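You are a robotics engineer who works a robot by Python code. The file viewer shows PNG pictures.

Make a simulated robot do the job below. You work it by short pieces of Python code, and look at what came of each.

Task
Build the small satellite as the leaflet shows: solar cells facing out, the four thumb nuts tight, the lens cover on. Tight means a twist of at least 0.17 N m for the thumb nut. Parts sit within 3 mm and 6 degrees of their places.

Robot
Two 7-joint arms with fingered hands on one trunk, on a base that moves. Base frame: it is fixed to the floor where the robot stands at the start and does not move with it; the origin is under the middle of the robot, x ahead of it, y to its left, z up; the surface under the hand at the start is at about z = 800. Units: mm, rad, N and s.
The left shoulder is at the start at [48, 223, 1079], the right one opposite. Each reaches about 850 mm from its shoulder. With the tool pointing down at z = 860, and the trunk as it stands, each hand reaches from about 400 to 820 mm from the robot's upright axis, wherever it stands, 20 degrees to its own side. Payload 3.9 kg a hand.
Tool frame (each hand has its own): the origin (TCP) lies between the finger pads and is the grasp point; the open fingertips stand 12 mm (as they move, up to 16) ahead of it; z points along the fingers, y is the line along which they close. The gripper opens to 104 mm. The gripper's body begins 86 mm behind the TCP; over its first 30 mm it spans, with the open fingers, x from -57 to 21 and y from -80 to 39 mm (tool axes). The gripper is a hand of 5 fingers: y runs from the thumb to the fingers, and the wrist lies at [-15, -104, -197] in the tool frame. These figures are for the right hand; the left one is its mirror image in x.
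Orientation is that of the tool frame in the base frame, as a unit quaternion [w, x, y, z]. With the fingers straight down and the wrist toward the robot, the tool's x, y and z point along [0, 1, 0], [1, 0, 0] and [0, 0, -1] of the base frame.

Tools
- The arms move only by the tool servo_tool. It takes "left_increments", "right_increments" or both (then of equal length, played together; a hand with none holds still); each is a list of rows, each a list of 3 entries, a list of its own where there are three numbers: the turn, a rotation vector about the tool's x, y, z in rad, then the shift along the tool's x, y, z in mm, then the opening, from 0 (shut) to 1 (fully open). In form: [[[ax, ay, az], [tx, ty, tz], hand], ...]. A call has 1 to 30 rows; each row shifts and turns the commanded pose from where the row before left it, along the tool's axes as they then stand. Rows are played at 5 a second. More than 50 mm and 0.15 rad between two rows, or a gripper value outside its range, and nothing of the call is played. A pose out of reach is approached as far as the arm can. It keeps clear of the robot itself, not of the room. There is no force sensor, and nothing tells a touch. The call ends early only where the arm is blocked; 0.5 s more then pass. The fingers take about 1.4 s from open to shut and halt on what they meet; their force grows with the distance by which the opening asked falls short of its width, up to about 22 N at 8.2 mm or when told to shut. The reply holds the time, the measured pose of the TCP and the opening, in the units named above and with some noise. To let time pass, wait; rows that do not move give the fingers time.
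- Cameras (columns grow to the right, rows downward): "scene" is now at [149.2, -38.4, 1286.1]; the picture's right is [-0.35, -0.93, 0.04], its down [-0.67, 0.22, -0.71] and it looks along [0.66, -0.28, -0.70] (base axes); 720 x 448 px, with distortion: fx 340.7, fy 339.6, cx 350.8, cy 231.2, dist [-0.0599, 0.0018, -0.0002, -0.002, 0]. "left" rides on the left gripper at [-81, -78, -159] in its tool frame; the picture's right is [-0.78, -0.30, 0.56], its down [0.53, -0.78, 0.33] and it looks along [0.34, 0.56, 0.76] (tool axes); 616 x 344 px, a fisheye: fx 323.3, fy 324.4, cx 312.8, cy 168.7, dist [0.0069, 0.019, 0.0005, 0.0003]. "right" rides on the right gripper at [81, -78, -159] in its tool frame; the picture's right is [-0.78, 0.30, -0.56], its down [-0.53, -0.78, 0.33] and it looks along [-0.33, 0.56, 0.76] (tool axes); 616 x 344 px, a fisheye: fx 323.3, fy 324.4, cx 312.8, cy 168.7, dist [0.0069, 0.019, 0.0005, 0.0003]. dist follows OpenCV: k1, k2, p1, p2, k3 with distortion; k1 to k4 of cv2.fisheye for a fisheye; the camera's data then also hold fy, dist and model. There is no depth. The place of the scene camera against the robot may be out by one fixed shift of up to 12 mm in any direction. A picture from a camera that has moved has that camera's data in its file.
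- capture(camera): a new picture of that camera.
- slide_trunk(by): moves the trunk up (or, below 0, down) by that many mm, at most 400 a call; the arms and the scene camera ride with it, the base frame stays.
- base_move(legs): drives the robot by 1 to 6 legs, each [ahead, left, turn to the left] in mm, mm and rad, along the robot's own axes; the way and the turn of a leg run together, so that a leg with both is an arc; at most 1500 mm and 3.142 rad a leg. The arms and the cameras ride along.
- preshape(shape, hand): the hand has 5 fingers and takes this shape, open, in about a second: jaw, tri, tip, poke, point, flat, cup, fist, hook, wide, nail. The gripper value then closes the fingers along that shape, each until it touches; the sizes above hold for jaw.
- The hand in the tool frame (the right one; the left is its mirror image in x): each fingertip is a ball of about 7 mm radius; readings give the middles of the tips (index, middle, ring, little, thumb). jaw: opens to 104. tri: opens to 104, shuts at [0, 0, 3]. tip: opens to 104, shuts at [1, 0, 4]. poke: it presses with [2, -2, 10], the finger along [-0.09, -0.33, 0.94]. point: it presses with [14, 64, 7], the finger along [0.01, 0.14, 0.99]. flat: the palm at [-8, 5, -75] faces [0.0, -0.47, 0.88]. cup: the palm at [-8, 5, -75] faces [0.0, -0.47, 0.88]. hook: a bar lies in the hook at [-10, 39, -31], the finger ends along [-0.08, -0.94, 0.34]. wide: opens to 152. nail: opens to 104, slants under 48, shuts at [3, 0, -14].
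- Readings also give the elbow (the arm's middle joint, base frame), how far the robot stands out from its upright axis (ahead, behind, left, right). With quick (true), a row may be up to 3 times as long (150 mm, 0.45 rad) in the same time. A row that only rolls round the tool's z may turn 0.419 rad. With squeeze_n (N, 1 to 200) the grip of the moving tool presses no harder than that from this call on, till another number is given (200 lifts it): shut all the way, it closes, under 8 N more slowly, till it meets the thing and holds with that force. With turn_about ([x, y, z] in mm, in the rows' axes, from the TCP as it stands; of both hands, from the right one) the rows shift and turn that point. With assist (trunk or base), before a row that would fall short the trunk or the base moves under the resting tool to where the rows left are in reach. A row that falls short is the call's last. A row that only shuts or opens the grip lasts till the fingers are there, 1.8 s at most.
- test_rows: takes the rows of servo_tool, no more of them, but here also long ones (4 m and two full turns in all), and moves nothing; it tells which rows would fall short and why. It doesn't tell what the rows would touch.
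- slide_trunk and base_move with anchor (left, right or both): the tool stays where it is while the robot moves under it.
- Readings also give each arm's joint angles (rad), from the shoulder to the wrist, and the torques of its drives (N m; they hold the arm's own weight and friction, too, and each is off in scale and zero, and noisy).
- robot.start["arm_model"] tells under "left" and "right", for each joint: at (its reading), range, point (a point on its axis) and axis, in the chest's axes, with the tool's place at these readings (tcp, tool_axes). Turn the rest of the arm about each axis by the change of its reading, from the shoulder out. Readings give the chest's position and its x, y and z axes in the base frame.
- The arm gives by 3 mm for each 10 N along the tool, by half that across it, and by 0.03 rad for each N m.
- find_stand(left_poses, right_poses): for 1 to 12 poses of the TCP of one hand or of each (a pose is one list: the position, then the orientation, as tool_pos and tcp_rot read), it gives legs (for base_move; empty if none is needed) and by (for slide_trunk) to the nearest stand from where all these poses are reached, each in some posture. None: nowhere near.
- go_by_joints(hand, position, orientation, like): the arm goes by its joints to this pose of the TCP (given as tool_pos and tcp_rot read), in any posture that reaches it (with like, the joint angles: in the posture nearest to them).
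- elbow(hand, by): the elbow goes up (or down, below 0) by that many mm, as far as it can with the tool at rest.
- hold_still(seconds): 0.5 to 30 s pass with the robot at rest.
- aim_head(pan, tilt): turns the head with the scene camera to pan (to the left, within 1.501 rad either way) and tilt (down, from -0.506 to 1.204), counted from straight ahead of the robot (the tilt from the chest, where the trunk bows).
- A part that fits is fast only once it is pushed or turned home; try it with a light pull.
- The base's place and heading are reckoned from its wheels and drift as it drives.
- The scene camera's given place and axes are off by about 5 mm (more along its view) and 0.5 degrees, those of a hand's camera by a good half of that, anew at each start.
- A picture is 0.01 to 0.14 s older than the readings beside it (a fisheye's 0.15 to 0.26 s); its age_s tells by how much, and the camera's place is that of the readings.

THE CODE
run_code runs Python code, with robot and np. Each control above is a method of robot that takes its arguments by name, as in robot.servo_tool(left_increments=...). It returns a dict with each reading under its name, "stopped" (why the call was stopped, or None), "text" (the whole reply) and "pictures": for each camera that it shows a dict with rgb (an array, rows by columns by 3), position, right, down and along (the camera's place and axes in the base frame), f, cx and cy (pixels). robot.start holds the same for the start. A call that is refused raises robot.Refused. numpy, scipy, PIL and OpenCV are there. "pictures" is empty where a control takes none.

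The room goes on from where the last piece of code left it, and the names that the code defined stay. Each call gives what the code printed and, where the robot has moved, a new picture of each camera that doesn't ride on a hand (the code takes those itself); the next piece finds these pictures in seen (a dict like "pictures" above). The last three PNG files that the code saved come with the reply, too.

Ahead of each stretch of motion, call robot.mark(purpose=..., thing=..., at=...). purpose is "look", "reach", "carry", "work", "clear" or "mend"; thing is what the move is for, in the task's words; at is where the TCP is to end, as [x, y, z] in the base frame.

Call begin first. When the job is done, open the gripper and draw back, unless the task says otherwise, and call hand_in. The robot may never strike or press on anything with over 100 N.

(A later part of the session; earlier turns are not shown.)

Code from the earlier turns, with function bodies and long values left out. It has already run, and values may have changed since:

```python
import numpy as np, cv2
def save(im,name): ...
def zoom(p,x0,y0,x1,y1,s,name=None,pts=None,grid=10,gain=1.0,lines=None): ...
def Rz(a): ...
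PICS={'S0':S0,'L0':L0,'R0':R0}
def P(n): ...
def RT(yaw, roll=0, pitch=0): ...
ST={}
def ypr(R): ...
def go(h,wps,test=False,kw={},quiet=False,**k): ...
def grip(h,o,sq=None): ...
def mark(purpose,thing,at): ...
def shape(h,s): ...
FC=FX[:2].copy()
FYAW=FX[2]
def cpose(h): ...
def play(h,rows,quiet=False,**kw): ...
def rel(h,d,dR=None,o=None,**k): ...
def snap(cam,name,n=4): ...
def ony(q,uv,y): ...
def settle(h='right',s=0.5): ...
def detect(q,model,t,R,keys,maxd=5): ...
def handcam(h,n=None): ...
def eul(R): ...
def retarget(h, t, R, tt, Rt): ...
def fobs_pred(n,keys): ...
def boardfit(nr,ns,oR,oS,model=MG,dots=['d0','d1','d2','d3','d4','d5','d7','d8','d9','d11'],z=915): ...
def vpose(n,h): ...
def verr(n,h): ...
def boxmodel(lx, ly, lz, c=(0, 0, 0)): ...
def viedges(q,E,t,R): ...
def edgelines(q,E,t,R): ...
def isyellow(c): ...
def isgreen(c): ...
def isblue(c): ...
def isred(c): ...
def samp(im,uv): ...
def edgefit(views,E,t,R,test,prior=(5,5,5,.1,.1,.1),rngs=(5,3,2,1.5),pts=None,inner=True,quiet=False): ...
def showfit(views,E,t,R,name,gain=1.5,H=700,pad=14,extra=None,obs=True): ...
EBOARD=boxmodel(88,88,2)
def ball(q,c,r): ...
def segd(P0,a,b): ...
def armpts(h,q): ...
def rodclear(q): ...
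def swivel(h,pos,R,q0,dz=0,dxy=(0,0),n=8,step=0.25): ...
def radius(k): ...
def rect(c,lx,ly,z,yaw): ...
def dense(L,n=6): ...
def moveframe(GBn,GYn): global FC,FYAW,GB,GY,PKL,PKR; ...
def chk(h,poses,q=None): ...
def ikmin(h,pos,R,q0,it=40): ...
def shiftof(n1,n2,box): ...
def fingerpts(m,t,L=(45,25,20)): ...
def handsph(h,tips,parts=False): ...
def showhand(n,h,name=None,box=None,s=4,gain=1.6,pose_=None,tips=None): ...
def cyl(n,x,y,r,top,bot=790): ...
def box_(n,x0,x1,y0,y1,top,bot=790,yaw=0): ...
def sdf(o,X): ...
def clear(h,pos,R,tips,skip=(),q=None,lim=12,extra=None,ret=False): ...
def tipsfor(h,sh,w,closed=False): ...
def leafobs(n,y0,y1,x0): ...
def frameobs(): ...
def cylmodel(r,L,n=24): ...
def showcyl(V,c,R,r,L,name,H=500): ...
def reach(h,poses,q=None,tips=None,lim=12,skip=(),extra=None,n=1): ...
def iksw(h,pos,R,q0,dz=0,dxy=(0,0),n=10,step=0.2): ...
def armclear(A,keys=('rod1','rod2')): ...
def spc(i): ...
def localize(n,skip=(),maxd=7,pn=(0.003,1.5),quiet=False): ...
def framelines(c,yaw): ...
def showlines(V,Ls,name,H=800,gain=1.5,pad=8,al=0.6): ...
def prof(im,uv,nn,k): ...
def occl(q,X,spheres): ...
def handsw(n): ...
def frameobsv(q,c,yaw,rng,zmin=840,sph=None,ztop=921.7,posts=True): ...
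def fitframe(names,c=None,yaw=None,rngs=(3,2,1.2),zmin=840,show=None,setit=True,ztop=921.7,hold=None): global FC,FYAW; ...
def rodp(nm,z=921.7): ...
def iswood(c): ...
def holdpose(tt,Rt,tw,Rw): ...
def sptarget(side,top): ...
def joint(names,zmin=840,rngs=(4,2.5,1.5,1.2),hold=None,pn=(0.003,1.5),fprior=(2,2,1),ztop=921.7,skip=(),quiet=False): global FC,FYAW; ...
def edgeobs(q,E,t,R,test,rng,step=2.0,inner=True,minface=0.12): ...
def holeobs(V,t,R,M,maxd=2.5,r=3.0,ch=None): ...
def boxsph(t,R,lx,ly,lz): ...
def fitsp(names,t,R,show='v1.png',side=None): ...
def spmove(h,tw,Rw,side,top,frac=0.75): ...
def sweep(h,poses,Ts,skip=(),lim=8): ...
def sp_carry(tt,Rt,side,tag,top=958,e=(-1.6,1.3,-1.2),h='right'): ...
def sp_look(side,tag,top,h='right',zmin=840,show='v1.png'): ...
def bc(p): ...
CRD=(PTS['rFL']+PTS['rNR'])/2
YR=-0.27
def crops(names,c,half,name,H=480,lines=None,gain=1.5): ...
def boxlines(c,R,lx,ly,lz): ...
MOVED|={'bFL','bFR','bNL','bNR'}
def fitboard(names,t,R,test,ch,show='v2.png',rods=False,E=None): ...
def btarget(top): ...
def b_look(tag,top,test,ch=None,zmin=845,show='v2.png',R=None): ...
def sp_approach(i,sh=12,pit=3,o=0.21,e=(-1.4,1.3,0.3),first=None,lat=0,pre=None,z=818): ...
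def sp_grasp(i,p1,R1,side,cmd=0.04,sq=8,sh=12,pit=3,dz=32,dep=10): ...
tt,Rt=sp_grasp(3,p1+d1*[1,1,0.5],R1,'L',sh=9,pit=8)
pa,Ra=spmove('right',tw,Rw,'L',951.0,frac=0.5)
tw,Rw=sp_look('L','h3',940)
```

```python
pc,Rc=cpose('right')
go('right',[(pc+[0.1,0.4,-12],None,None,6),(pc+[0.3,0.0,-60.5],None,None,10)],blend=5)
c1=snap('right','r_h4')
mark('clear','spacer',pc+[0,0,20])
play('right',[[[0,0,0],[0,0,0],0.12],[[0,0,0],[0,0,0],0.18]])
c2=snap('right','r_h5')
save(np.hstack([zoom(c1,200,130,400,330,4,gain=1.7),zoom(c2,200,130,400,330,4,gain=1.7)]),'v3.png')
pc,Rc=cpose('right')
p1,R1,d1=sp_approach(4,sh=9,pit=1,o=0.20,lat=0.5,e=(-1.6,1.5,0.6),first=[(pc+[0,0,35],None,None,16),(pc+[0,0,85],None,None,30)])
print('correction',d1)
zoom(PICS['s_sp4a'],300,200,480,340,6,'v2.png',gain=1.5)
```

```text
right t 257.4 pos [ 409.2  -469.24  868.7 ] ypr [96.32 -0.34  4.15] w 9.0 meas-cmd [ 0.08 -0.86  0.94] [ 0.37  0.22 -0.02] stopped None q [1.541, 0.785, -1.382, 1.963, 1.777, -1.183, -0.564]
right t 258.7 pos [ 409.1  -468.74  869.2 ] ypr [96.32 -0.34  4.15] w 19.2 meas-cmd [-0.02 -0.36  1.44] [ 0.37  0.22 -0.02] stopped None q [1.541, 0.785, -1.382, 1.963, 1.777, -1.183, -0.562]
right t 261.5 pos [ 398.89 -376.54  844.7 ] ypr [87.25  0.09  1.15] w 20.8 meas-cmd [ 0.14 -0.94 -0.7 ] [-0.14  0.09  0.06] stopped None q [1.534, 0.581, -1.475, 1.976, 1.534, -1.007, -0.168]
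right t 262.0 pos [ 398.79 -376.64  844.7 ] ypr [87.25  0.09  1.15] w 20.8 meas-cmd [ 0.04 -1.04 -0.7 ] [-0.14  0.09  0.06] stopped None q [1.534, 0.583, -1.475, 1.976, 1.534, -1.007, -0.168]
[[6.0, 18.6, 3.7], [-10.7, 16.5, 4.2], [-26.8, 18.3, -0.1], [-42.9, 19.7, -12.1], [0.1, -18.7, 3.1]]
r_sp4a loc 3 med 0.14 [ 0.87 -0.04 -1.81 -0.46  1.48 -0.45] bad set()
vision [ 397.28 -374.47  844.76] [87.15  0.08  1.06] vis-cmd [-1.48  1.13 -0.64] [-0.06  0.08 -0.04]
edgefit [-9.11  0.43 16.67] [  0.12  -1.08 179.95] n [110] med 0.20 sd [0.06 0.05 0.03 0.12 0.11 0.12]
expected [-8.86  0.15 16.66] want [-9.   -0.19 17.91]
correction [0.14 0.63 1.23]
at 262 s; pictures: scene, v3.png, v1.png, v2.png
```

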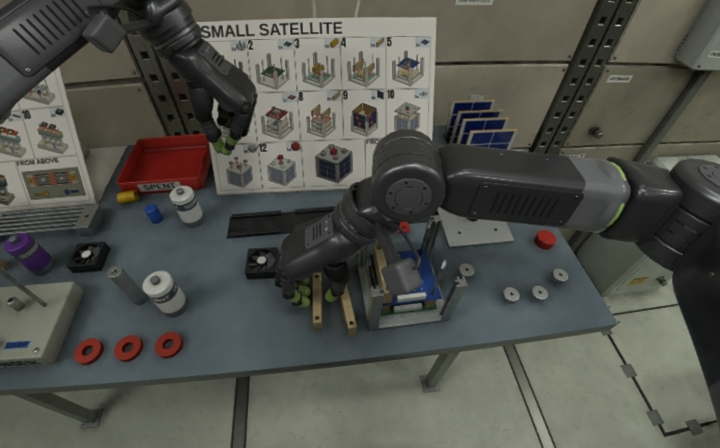

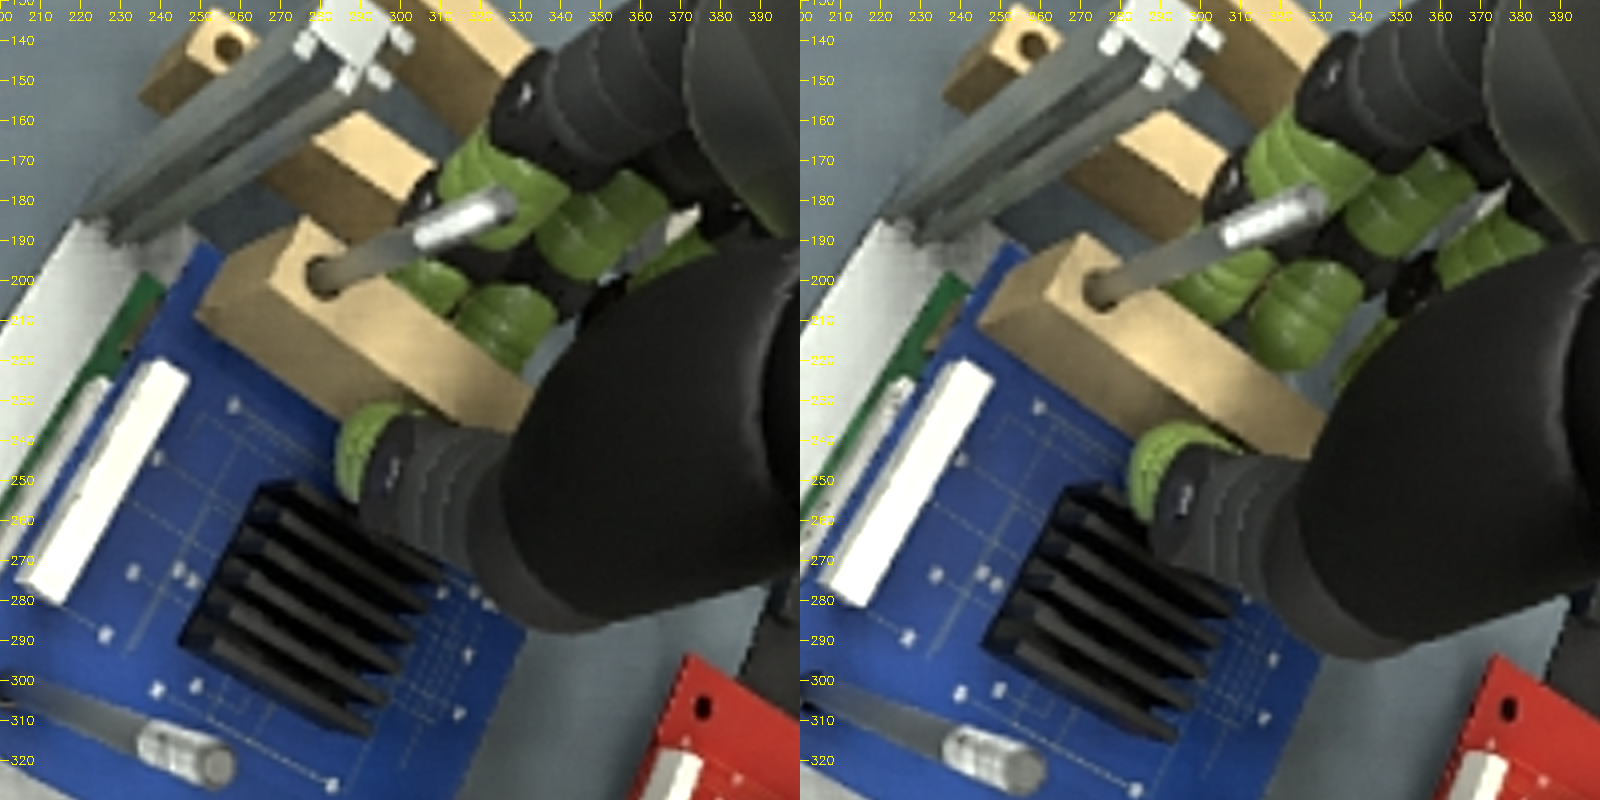

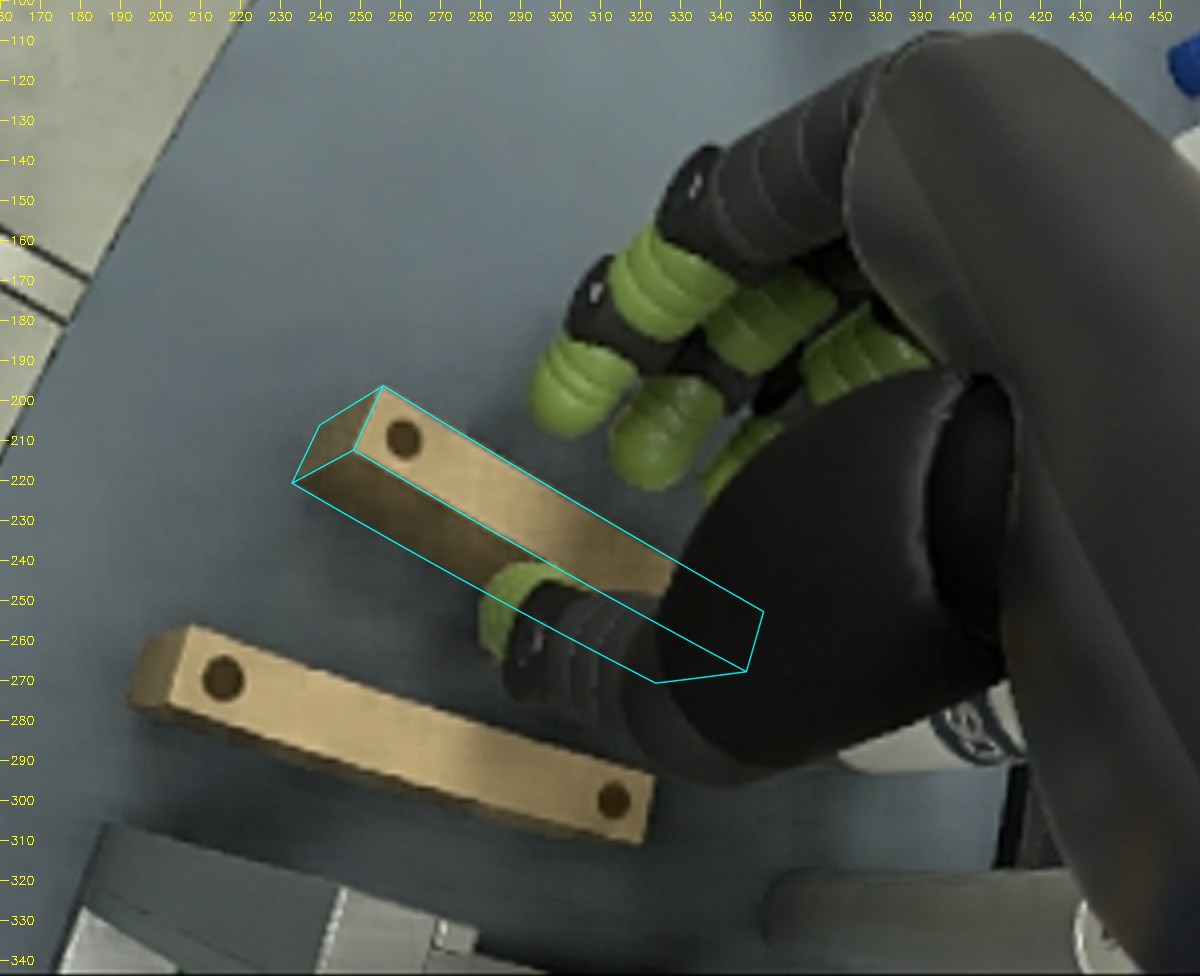

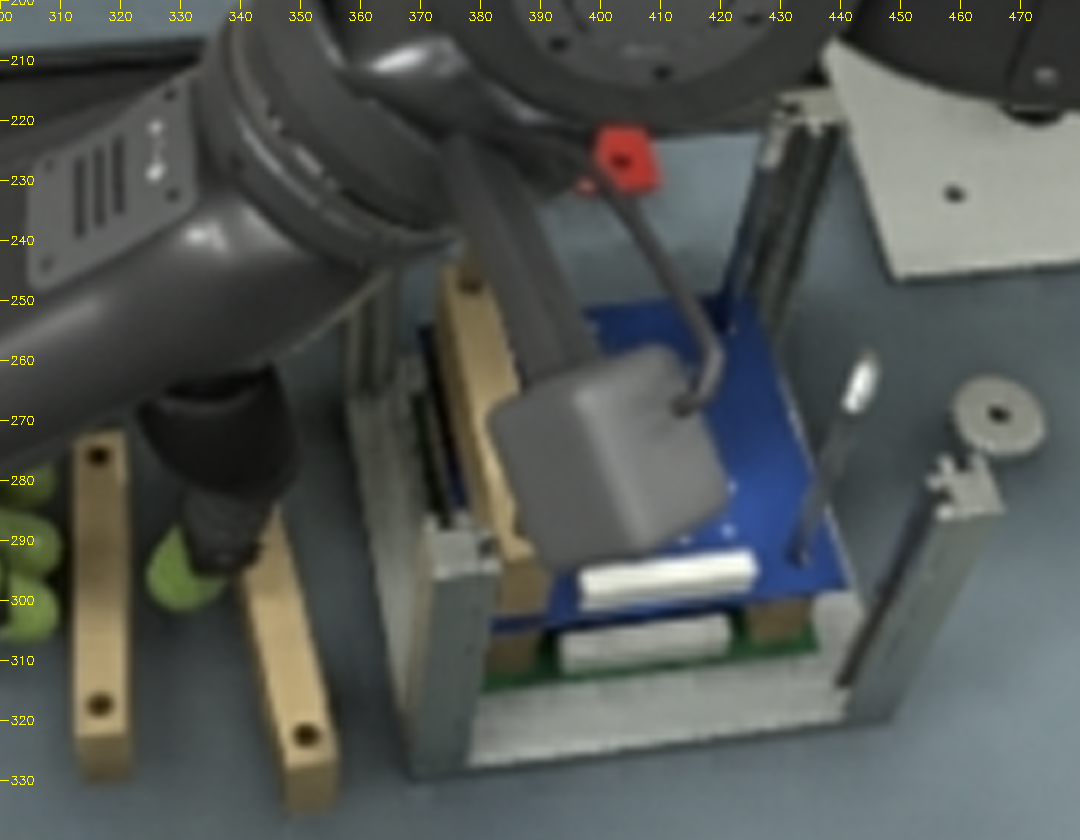

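```python
cl=clear('right',p1,R1,ST['right_fingertips'],skip=['table','sp4'],lim=15); print(cl)
assert not cl or cl[0][0]>3
tt,Rt=sp_grasp(4,p1+d1*[1,1,0.5],R1,'R',sh=9,pit=1)
print(sweep('right',[holdpose(tt,Rt,*sptarget('R',top)) for top in (883,895,915)],[handsph('right',ST['right_fingertips']),tipsfor('right','jaw',19)]),ypr(holdpose(tt,Rt,*sptarget('R',900))[1]))
```

```text
[(2.3, 'sp5', 'thumbtip'), (8.4, 'bottle2', 'little')]
Traceback (most recent call last):
  File "code135", line 2, in <module>
    assert not cl or cl[0][0]>3
           ^^^^^^^^^^^^^^^^^^^^
AssertionError
at 262 s; pictures: none, as the robot has not moved
```

```python
tt,Rt=sp_grasp(4,p1+d1*[1,1,0.5]+[0,1,0],R1,'R',sh=9,pit=1)
print(sweep('right',[holdpose(tt,Rt,*sptarget('R',top)) for top in (883,895,915)],[handsph('right',ST['right_fingertips']),tipsfor('right','jaw',19)]),ypr(holdpose(tt,Rt,*sptarget('R',900))[1]))
```

```text
right t 264.5 pos [ 399.39 -374.24  818.5 ] ypr [87.25  0.09  1.15] w 10.1 meas-cmd [ 0.49 -0.27  0.49] [-0.14  0.09  0.06] stopped None q [1.496, 0.576, -1.518, 1.957, 1.487, -0.958, -0.182]
[[6.1, 11.3, 4.4], [-10.5, 10.4, 2.8], [-27.3, 9.7, 0.2], [-43.2, 8.2, -11.2], [0.5, -12.3, 1.9]]
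right t 266.5 pos [ 399.19 -374.14  851.6 ] ypr [87.25  0.09  1.15] w 9.7 meas-cmd [ 0.29 -0.17  1.59] [-0.14  0.09  0.06] stopped None q [1.545, 0.579, -1.475, 1.974, 1.543, -1.011, -0.162]
[[6.1, 11.3, 4.4], [-10.5, 10.4, 2.8], [-27.3, 9.7, 0.2], [-43.2, 8.2, -11.2], [0.5, -12.3, 1.9]]
edgefit [-8.93 -1.   -8.11] [  4.96   1.75 179.94] n [90] med 0.14 sd [0.14 0.24 0.43 0.18 0.23 0.19]
{'rodFR': (2.8, 'littletip'), 'heatsink': (7.3, 'middletip')} [95.56 -0.09 -1.75]
at 266 s; pictures: scene, v1.png
```

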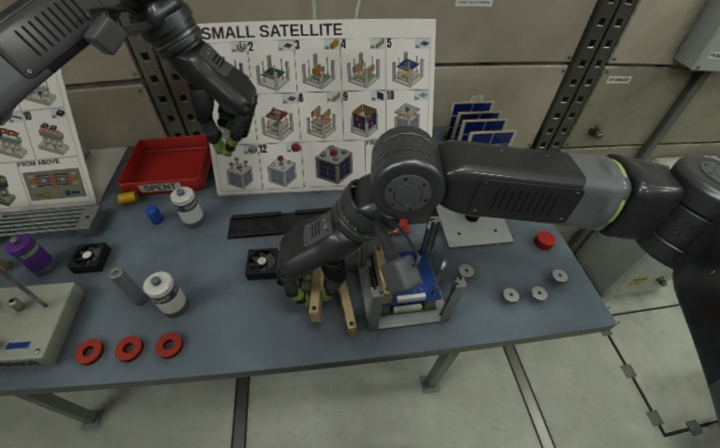

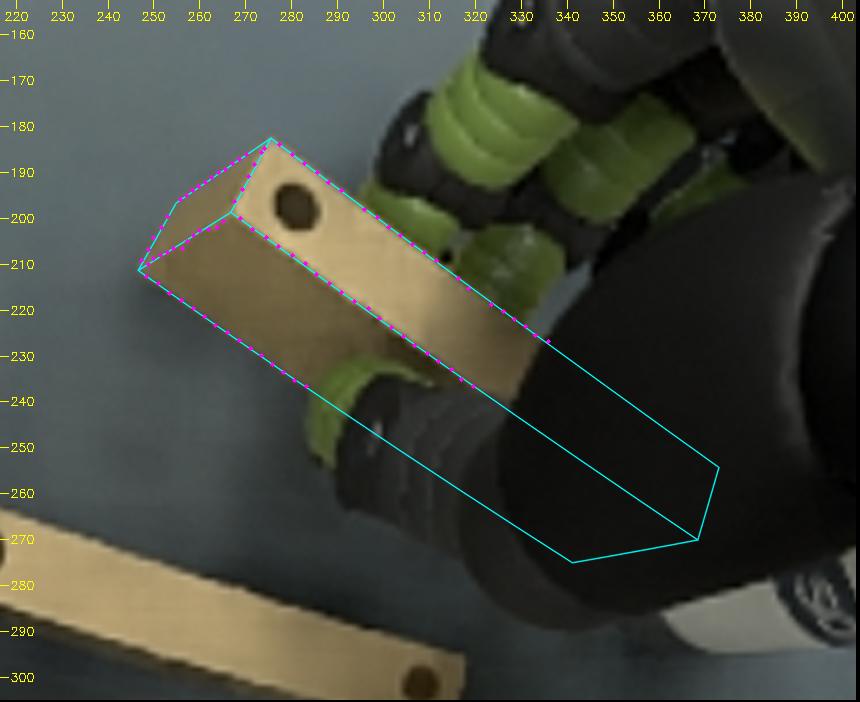

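```python
BIAS=np.array([0.8,-1.7,-2.7])
tw,Rw=sp_carry(tt+BIAS,Rt,'R','i1',top=954,e=(-1.3,0.6,-0.4))
```

```text
right t 269.8 pos [ 408.3  -535.64  944.5 ] ypr [95.51  0.14 -1.84] w 7.3 meas-cmd [-1.6  -0.12  0.83] [ 0.07  0.24 -0.06] stopped None q [1.569, 0.983, -1.208, 1.937, 2.035, -1.314, -0.721]
right t 270.3 pos [ 408.6  -535.64  944.6 ] ypr [95.51  0.14 -1.84] w 7.3 meas-cmd [-1.3  -0.12  0.93] [ 0.07  0.24 -0.06] stopped None q [1.571, 0.981, -1.208, 1.936, 2.035, -1.314, -0.721]
[[6.1, 11.3, 4.4], [-10.8, 10.4, 3.9], [-27.3, 9.7, 0.2], [-43.2, 8.2, -11.2], [0.1, -12.5, 3.1]]
frame [ 417.02 -503.16    0.72] [('r_i1', 169, 5, [-1.7, -5.3, 0.1, -0.7, 3.0, -1.6]), ('s_i1', 192, 14, [-0.5, 1.4, -0.3, 0.8, 0.3, 0.3])]
vision [ 408.41 -533.02  942.64] [95.43 -0.02 -1.79] vis-cmd [-1.49  2.5  -1.02] [ 0.03  0.07 -0.13]
edgefit [ 416.89 -536.6   953.85] [1.02 2.97 0.33] n [58, 91] med 0.18 sd [0.06 0.07 0.11 0.22 0.19 0.14]
holes [('r_i1', [[0.92, 0.15]]), ('s_i1', [[-0.11, -0.03]])]
F bottom hole-rod [-0.74  2.19  3.99] top [-0.56  0.74]
N bottom hole-rod [-0.74  1.82  4.38] top [-0.55  0.37]
in tool [ -8.1   -4.02 -11.33] [   4.4    -1.19 -179.8 ]
at 270 s; pictures: scene, v1.png
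```

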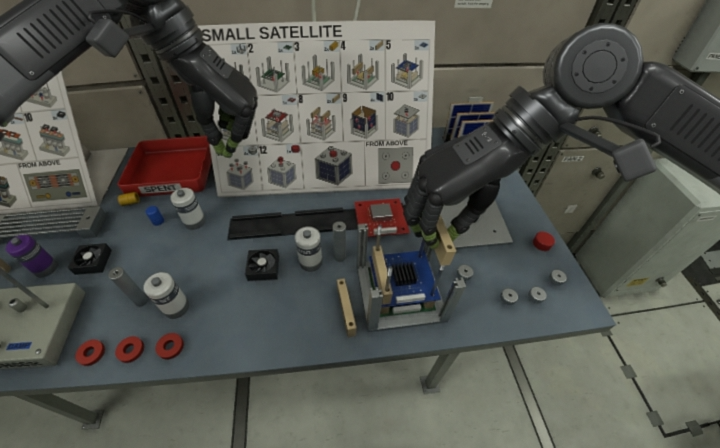

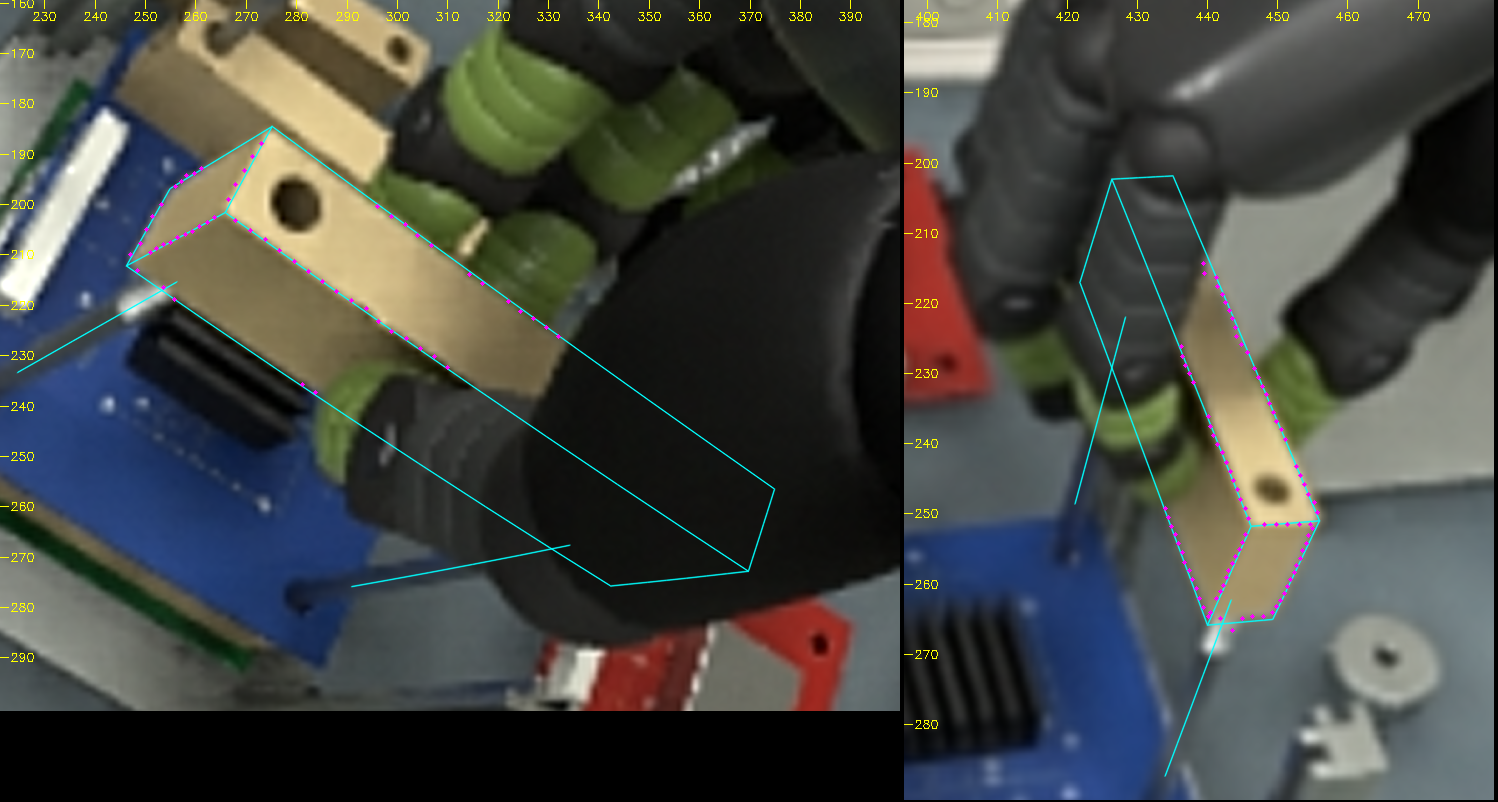

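```python
pa,Ra=spmove('right',tw,Rw,'R',952.0,frac=0.8)
go('right',[(pa+[0,0.3,0],Ra,None,5)]); settle('right')
tw,Rw=sp_look('R','i2',952)
```

```text
right t 271.1 pos [ 411.5  -536.44  942.5 ] ypr [95.5  -0.08  0.69] w 7.3 meas-cmd [0.95 0.02 0.75] [-0.06  0.07  0.18] stopped None q [1.587, 0.963, -1.222, 1.939, 2.0, -1.335, -0.696]
right t 271.6 pos [ 411.7  -536.44  942.5 ] ypr [95.5  -0.08  0.69] w 7.3 meas-cmd [1.15 0.02 0.75] [-0.06  0.07  0.18] stopped None q [1.587, 0.963, -1.222, 1.939, 2.0, -1.337, -0.696]
[[6.1, 11.3, 4.4], [-10.8, 10.4, 3.9], [-27.3, 9.7, 0.2], [-43.2, 8.2, -11.2], [0.1, -12.5, 3.1]]
frame [ 417.07 -503.33    0.62] [('r_i2', 159, 6, [0.6, -3.2, -0.8, -1.6, 2.1, -1.2]), ('s_i2', 183, 14, [-0.3, 1.7, -0.3, 0.9, 0.2, 0.4])]
vision [ 409.78 -534.4   940.59] [95.39 -0.32  0.58] vis-cmd [-0.78  2.06 -1.15] [ 0.07 -0.15  0.07]
edgefit [ 418.26 -537.18  951.52] [ 1.17  0.65 -0.26] n [69, 95] med 0.17 sd [0.06 0.06 0.1  0.19 0.19 0.13]
holes [('r_i2', [[0.75, 0.07]]), ('s_i2', [[-0.03, 0.2]])]
F bottom hole-rod [0.94 0.79 1.97] top [0.82 0.47]
N bottom hole-rod [0.95 0.15 1.67] top [ 0.83 -0.17]
in tool [ -8.25  -3.67 -10.85] [   4.23   -1.21 -179.9 ]
at 272 s; pictures: scene, v1.png
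```

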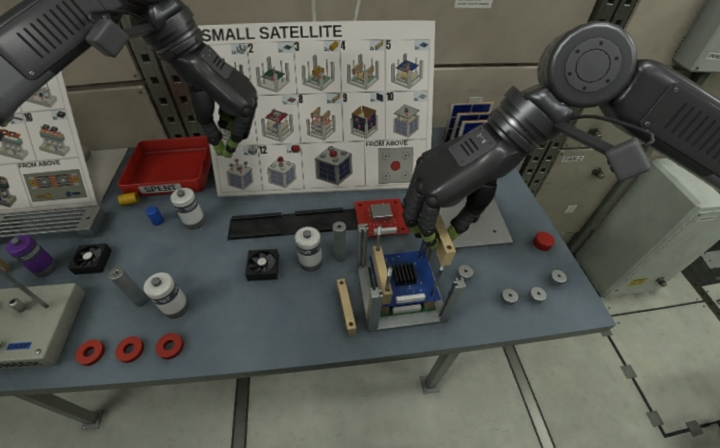

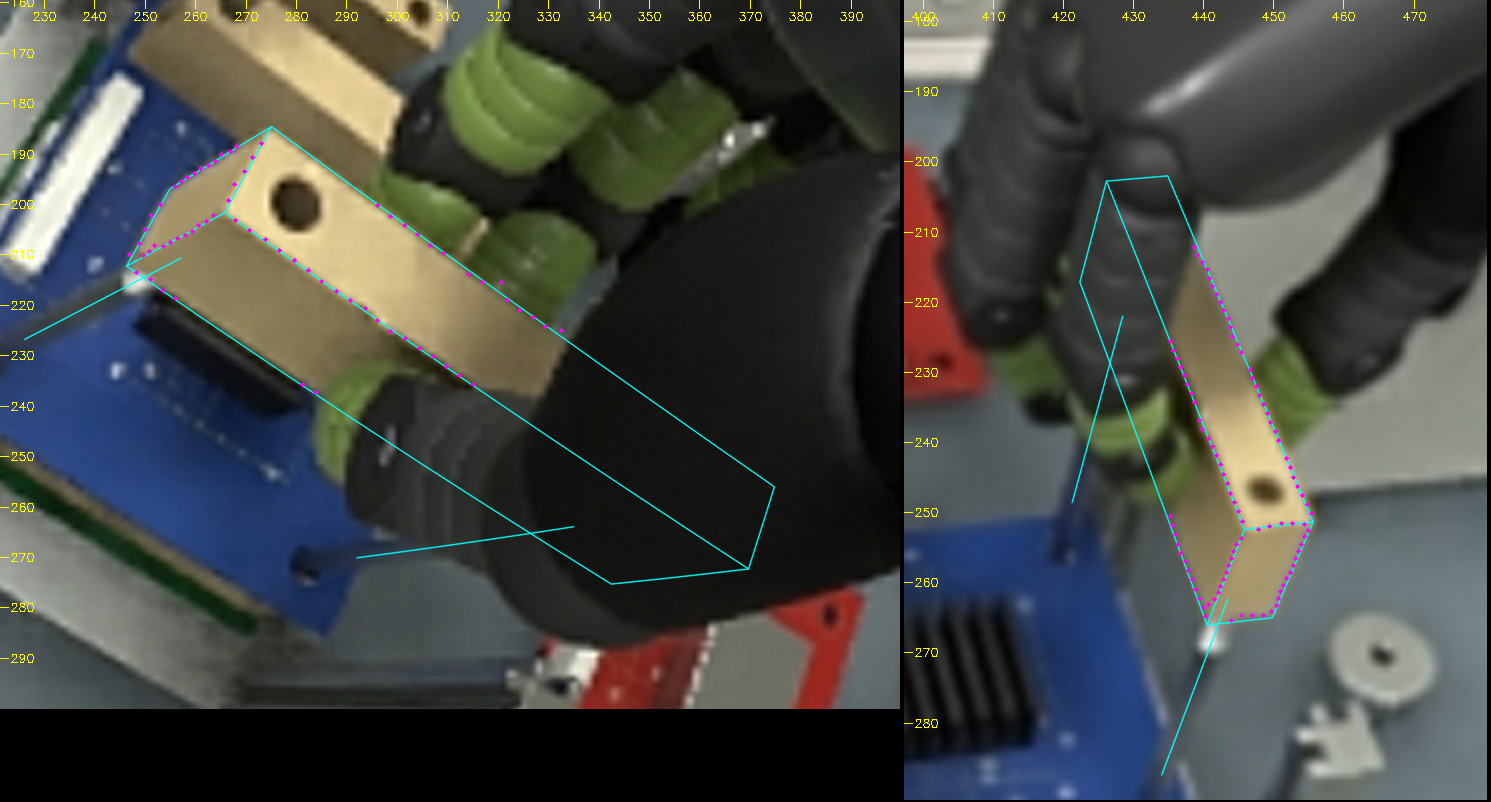

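```python
pa,Ra=spmove('right',tw,Rw,'R',951.0,frac=0.7)
go('right',[(pa+[0.2,0.1,0],Ra,None,3),(pa+[0.2,0.1,-11],None,None,3)],blend=0.3); settle('right')
tw,Rw=sp_look('R','i3',940)
```

```text
right t 273.0 pos [ 410.2  -537.24  930.9 ] ypr [95.05  0.05  1.03] w 7.3 meas-cmd [ 0.34 -0.61  0.66] [ 0.05 -0.01  0.11] stopped None q [1.567, 0.967, -1.23, 1.948, 1.976, -1.321, -0.693]
right t 273.5 pos [ 410.2  -537.24  931.  ] ypr [95.05  0.05  1.03] w 7.3 meas-cmd [ 0.34 -0.61  0.76] [ 0.05 -0.01  0.11] stopped None q [1.567, 0.969, -1.23, 1.948, 1.976, -1.321, -0.693]
[[6.1, 11.3, 4.4], [-10.8, 10.4, 3.9], [-27.3, 9.7, 0.2], [-43.2, 8.2, -11.2], [0.1, -12.5, 3.1]]
frame [ 417.14 -503.18    0.65] [('r_i3', 149, 5, [1.2, -4.4, 0.1, -1.1, 4.0, -2.6]), ('s_i3', 169, 13, [-0.4, 1.8, -0.4, 1.0, 0.3, 0.4])]
vision [ 409.56 -534.67  929.2 ] [94.93 -0.14  1.04] vis-cmd [-0.31  1.96 -1.04] [ 0.06 -0.19 -0.01]
edgefit [ 417.95 -537.71  940.59] [ 0.63  0.38 -0.23] n [82, 97] med 0.14 sd [0.06 0.06 0.1  0.14 0.18 0.12]
holes [('r_i3', [[0.83, 0.08]]), ('s_i3', [[-0.02, 0.01]])]
F bottom hole-rod [ 0.53 -0.36 -8.98] top [ 0.42 -0.55]
N bottom hole-rod [ 0.53 -0.33 -9.25] top [ 0.42 -0.51]
in tool [ -8.13  -3.95 -11.29] [  4.31  -1.4  179.99]
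at 274 s; pictures: scene, v1.png
```

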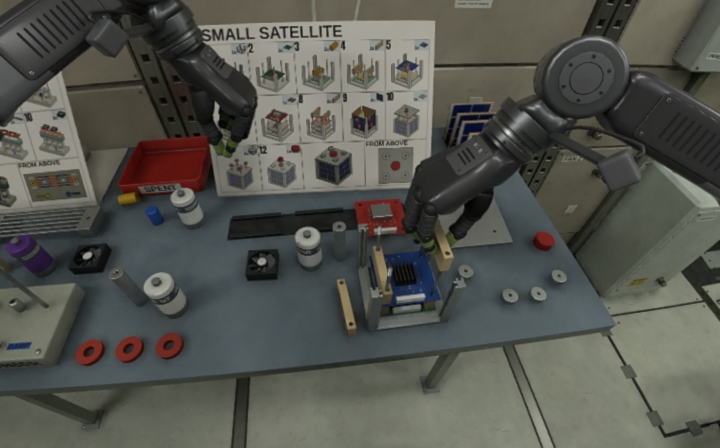

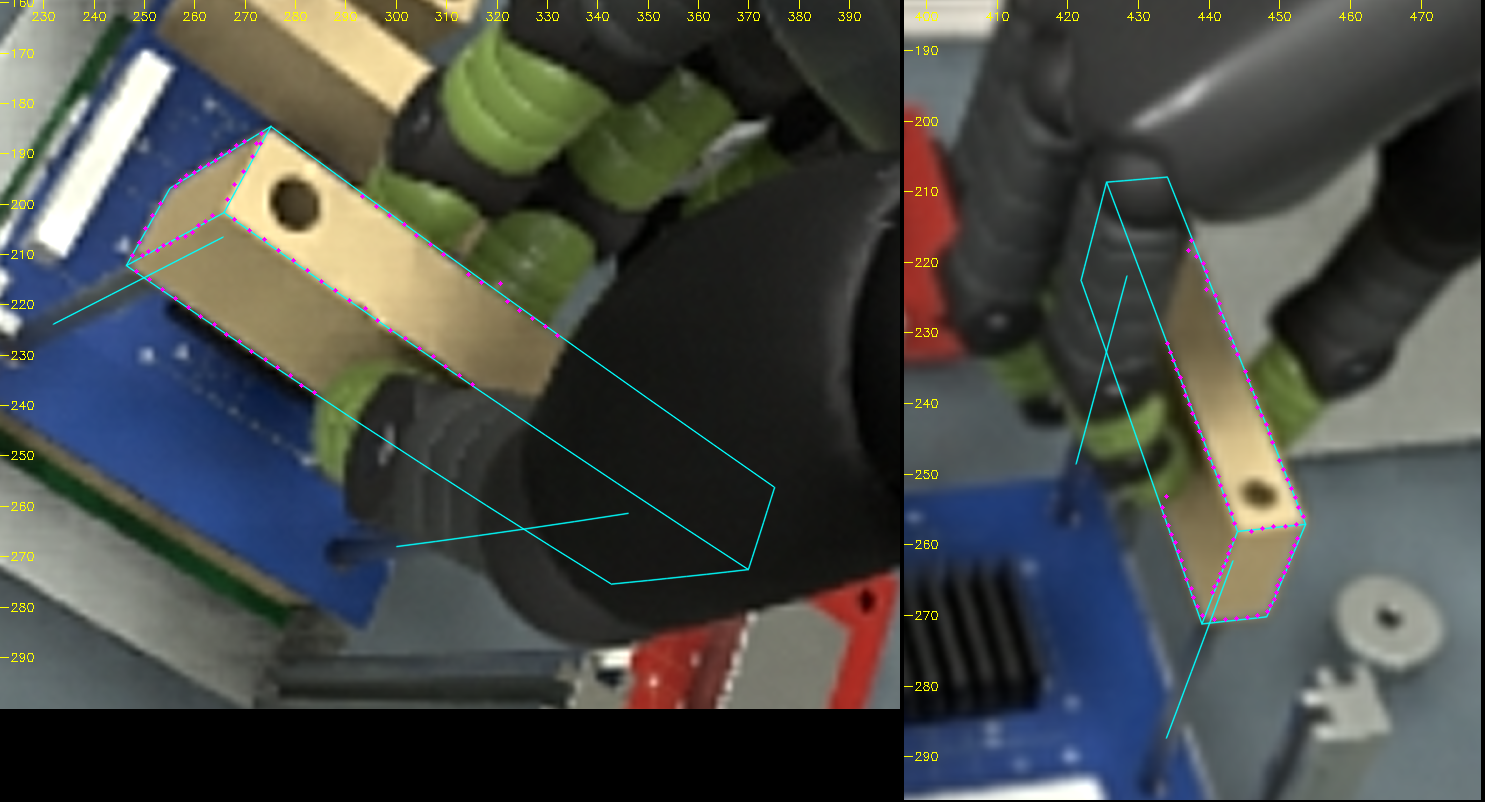

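```python
pc,Rc=cpose('right')
go('right',[(pc+[-0.3,0.2,-12],None,None,6),(pc+[-0.2,-0.3,-57.5],None,None,10)],blend=5)
c1=snap('right','r_i4')
mark('clear','spacer',pc+[0,0,20])
play('right',[[[0,0,0],[0,0,0],0.12],[[0,0,0],[0,0,0],0.18]])
c2=snap('right','r_i5')
save(np.hstack([zoom(c1,200,130,400,330,4,gain=1.7),zoom(c2,200,130,400,330,4,gain=1.7)]),'v3.png')
pc,Rc=cpose('right')
RB=RT(90+YR,0,0); eR=np.array([-1.5,1.8,0.0]); pB=CRD+[3,0,11.4]-eR
go('right',[(pc+[0,0,35],None,None,16),(pc+[0,0,78],None,None,30),(pB+[-10,-3,120],RB,0.45,40),(pB+[0,0,45],RB,0.6,30)],blend=14)
mark('reach','red board',pB)
shape('right','tri')
go('right',[(pB+[0,0,22],RB,0.5,20)]); settle('right'); print(ST['right_fingertips'])
c2=snap('right','r_j1'); a=snap('scene','s_j1'); b=snap('left','l_j1')
for n in('r_j1','s_j1','l_j1'): localize(n)
eR=verr('r_j1','right')
crops(['r_j1','s_j1'],CRD,40,'v1.png',H=800,lines=boxlines(CRD+[4,0,11],Rz(YR),30,36,11))
zoom(a,340,180,520,340,6,'v2.png',gain=1.5)
```

```text
right t 275.6 pos [ 410.3  -537.24  873.2 ] ypr [95.05  0.05  1.03] w 7.6 meas-cmd [ 0.64 -0.31  0.46] [ 0.05 -0.01  0.11] stopped None q [1.466, 0.984, -1.297, 1.963, 1.894, -1.216, -0.754]
right t 276.8 pos [ 410.3  -537.34  873.6 ] ypr [95.05  0.05  1.03] w 16.6 meas-cmd [ 0.64 -0.41  0.86] [ 0.05 -0.01  0.11] stopped None q [1.466, 0.984, -1.295, 1.963, 1.894, -1.216, -0.754]
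right t 279.7 pos [ 574.9  -501.24  866.5 ] ypr [90.    0.11 -0.11] w 62.8 meas-cmd [-0.38  0.61 -0.29] [0.11 0.11 0.27] stopped None q [1.524, 0.564, -1.29, 1.225, 1.892, -1.309, -0.984]
tri [[8.5, 57.6, 2.8], [-7.1, 59.6, 4.4], [-25.1, -7.3, -50.4], [-36.2, -10.3, -58.1], [-0.5, -58.8, 2.3]] 98.3
right t 282.4 pos [ 575.1  -500.54  843.6 ] ypr [90.    0.11 -0.11] w 54.7 meas-cmd [-0.18  1.31 -0.19] [0.11 0.11 0.27] stopped None q [1.499, 0.565, -1.319, 1.218, 1.895, -1.269, -1.014]
right t 282.9 pos [ 575.1  -500.64  843.6 ] ypr [90.    0.11 -0.11] w 50.7 meas-cmd [-0.18  1.21 -0.19] [0.11 0.11 0.27] stopped None q [1.499, 0.565, -1.319, 1.218, 1.895, -1.269, -1.012]
[[8.4, 32.4, 4.3], [-9.4, 33.0, 4.0], [-25.1, -6.7, -54.4], [-36.7, -8.0, -61.3], [-0.7, -33.9, 2.3]]
r_j1 loc 2 med 0.05 [ 0.78  0.8  -0.36 -1.08  1.8  -0.08] bad {'tube2'}
s_j1 loc 15 med 0.09 [ 0.05  0.15 -0.06  0.17  0.    0.04] bad set()
l_j1 loc 5 med 0.26 [ 1.27  1.97  0.13  0.23 -1.29 -0.61] bad set()
vision [ 574.01 -499.05  842.86] [89.97  0.11 -0.28] vis-cmd [-1.27  2.79 -0.93] [0.28 0.11 0.24]
at 283 s; pictures: scene, v3.png, v1.png, v2.png
```

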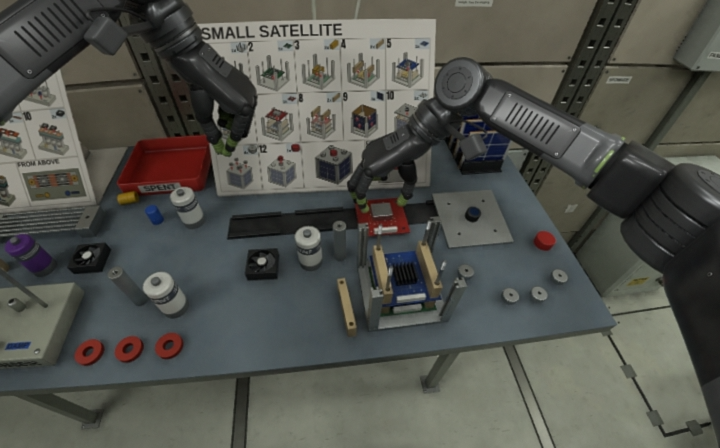

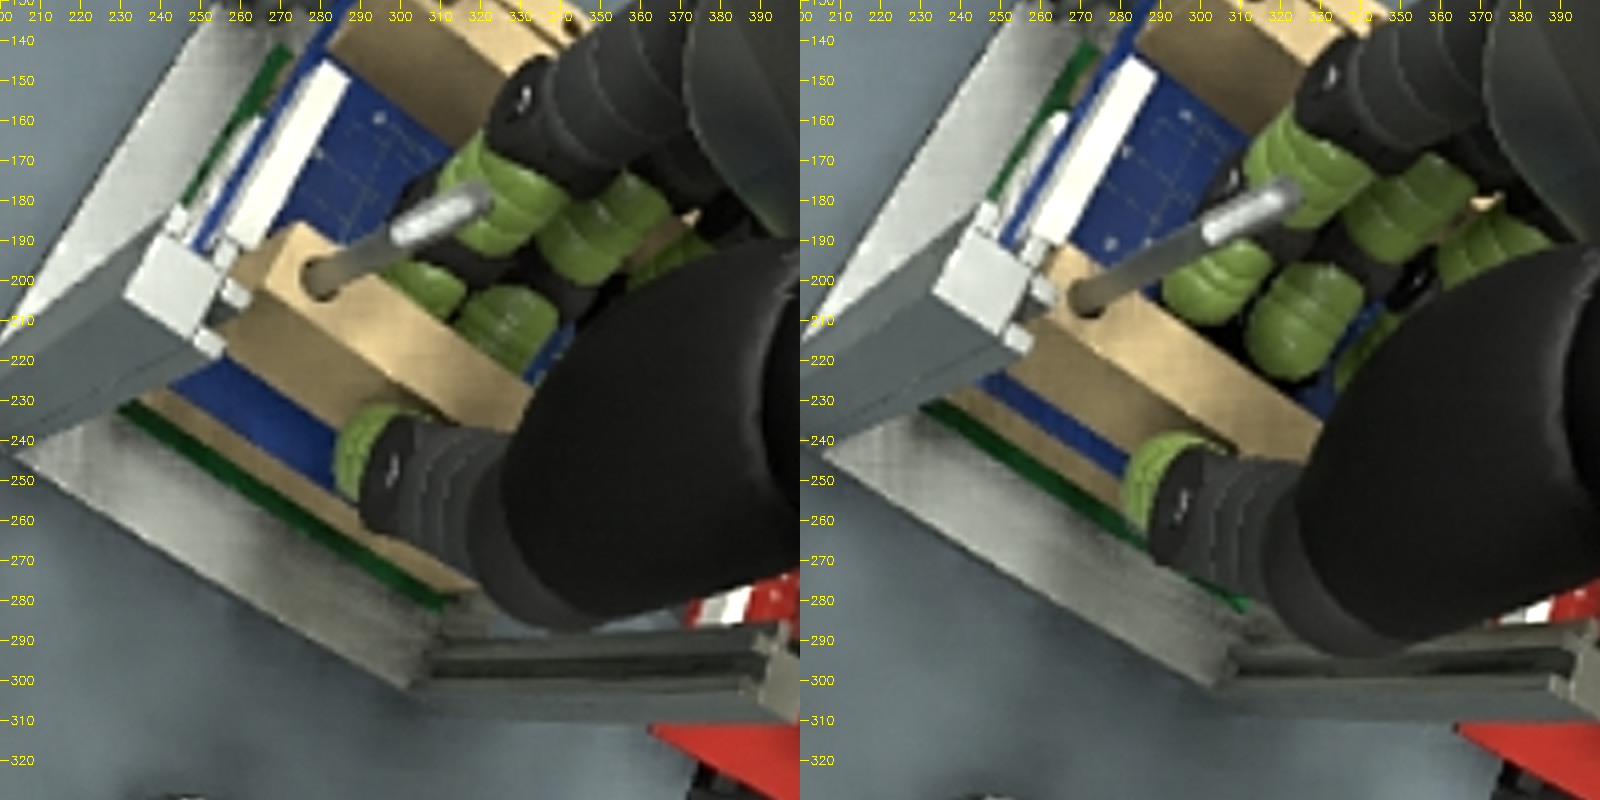

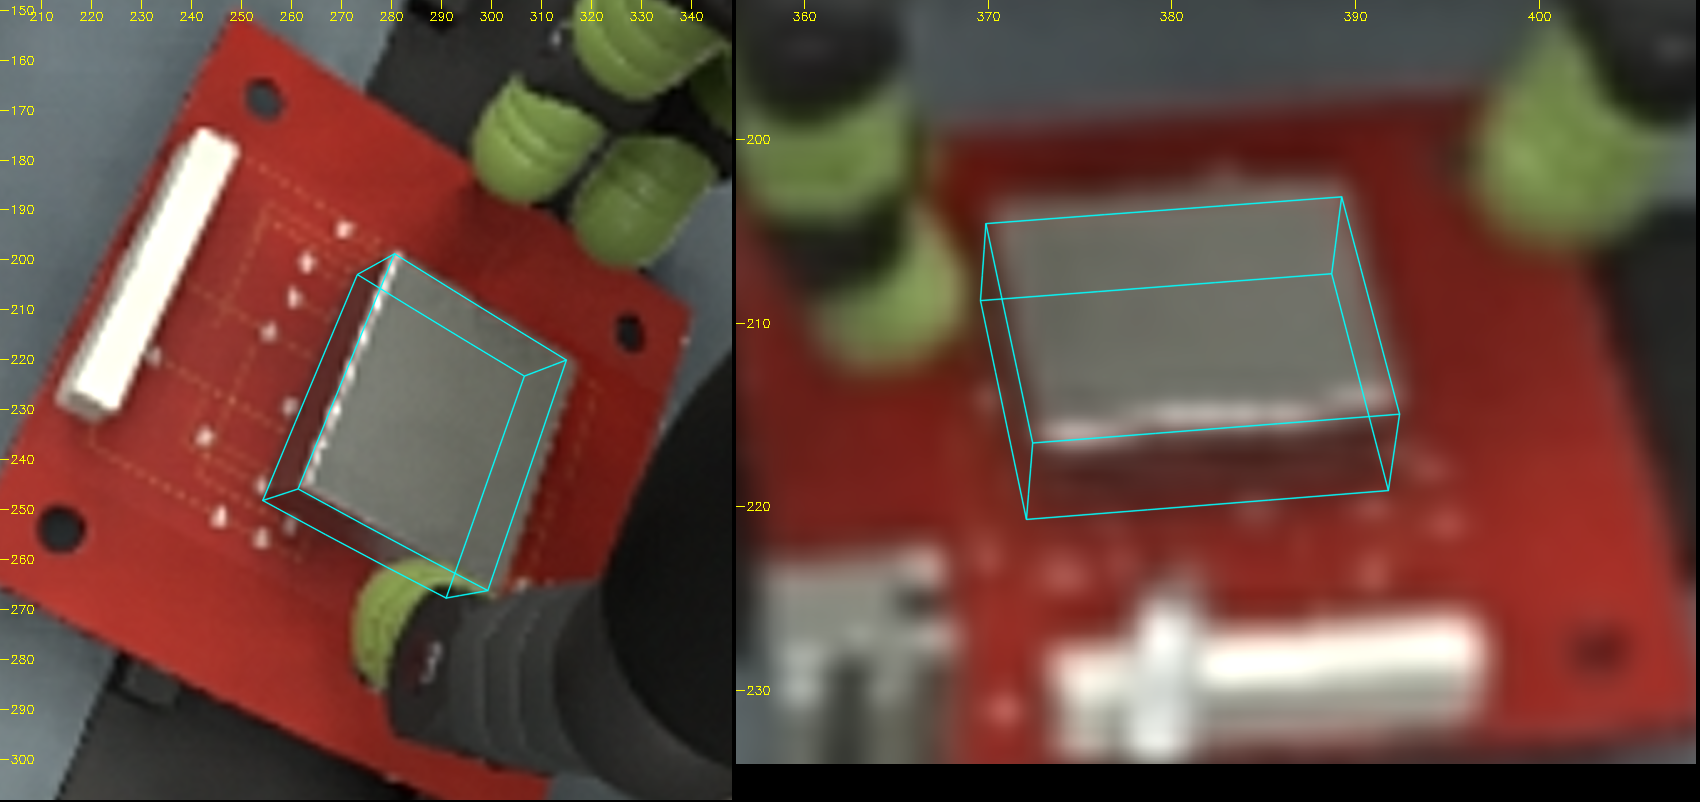

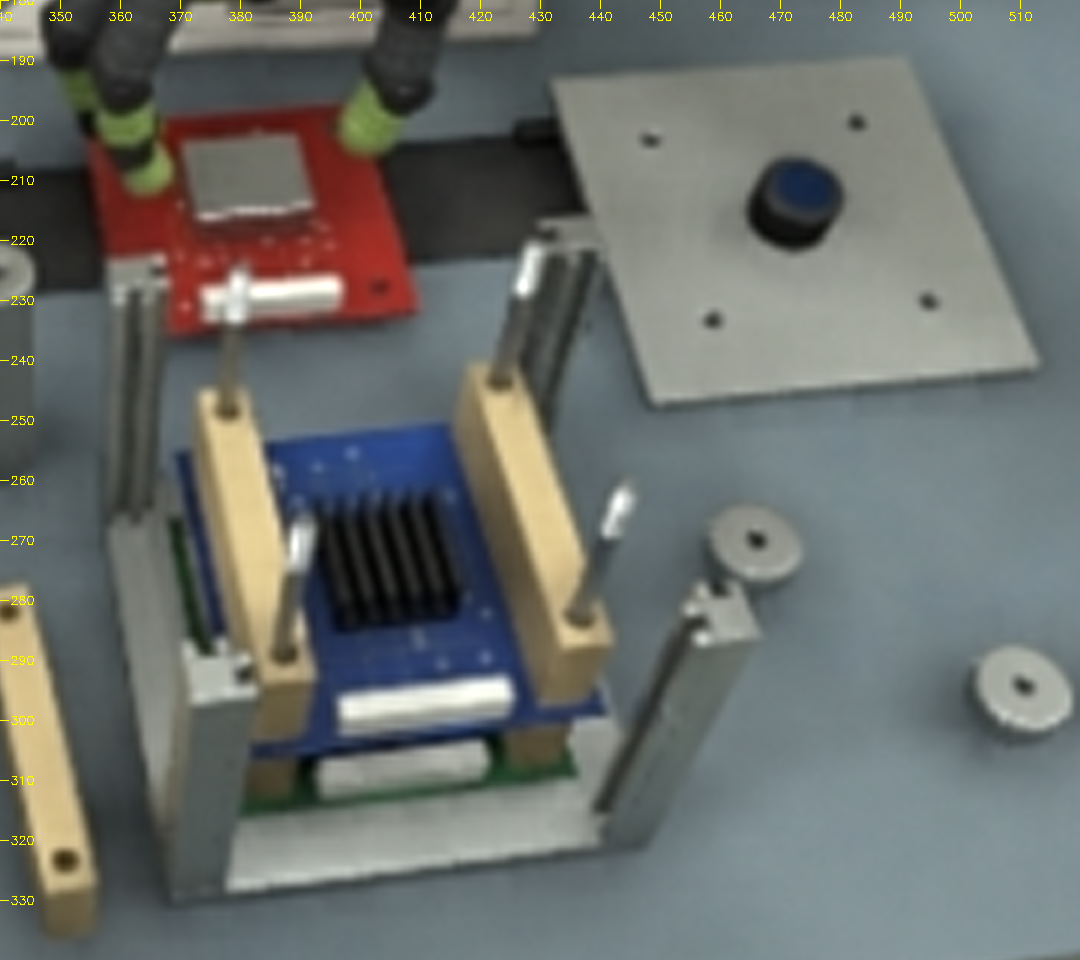

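```python
T36=handsph('right',[[8,24,3.5],[-8.3,24,3.5],[-25,-3.6,-65.8],[-36.5,-6,-71.7],[0,-24,2.3]])
print(sweep('right',[(np.r_[FC[:2],z]+[4,0,0],RT(90+FYAW,0,-2)) for z in(883,895)],[T36,tipsfor('right','tri',44)],lim=10))
t_,R_=edgefit([P('r_j1')],EBOARD,CRD,Rz(YR),isred,prior=(3,3,.1,.002,.002,.01),rngs=(3,2,1.5))
RB=RT(90+YR,0,-2); pB=t_*[1,1,0]+[4,0,810.4+10.3]-eR
go('right',[(pB,RB,0.44,8)],quiet=True)
grip('right',0.25,10)
MOVED|={'rFL','rFR','rNR'}
c1=snap('right','r_j2')
mark('carry','red board',np.r_[FC[:2],885])
rel('right',(0,0,15),v=8); settle('right'); print(ST['right_fingertips'])
c2=snap('right','r_j3'); a=snap('scene','s_j3')
save(np.hstack([zoom(c1,180,120,380,330,4,gain=1.7),zoom(c2,180,120,380,330,4,gain=1.7)]),'v1.png')
joint(['r_j3','s_j3'],zmin=875)
tw,Rw=fitboard(['r_j3','s_j3'],CRD+[0,0,14],Rz(YR),isred,None)
pv,Rv=vpose('r_j3','right'); tt,Rt=Rv.T@(tw-pv),Rv.T@Rw; print(tt,eul(Rt))
```

```text
{'rodFL': (0.0, 'ring')}
edgefit [ 571.06 -499.83  809.83] [-0.22 -0.    0.03] n [135] med 0.19 sd [0.05 0.06 0.14 0.04 0.05 0.06]
right t 285.3 pos [ 575.7  -503.24  823.3 ] ypr [90.    0.   -2.06] w 34.5 meas-cmd [-0.62 -0.62  1.67] [ 0.06 -0.    0.27] stopped None q [1.449, 0.567, -1.3, 1.194, 1.906, -1.241, -1.068]
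[[8.5, 27.0, 4.2], [-8.8, 26.8, 3.2], [-25.2, -6.5, -56.7], [-35.7, -7.9, -62.3], [-0.2, -23.3, 3.6]]
right t 286.6 pos [ 577.   -502.03  837.7 ] ypr [90.   -0.11 -2.18] w 31.6 meas-cmd [0.68 0.58 1.07] [ 0.18 -0.11  0.27] stopped None q [1.468, 0.569, -1.29, 1.204, 1.908, -1.262, -1.047]
right t 287.1 pos [ 577.1  -502.03  837.6 ] ypr [90.   -0.11 -2.18] w 31.6 meas-cmd [0.78 0.58 0.97] [ 0.18 -0.11  0.27] stopped None q [1.468, 0.569, -1.29, 1.203, 1.908, -1.262, -1.047]
[[8.8, 23.2, 3.6], [-7.9, 23.8, 3.9], [-24.8, -4.9, -64.8], [-36.2, -6.4, -69.7], [-0.2, -23.3, 3.6]]
frame [ 416.83 -503.57    0.51] [('r_j3', 69, 1, [-0.8, 0.7, -0.8, -0.8, 1.5, -2.5]), ('s_j3', 181, 14, [0.4, 1.4, -0.0, 0.7, -0.2, 0.3])]
edgefit [ 570.67 -501.15  823.88] [-0.1  -0.5  -0.24] n [116, 93] med 0.21 sd [0.05 0.05 0.11 0.13 0.14 0.07]
[ 4.76 -1.88 11.68] [ -0.02   2.71 179.69]
at 287 s; pictures: scene, v1.png, v2.png
```

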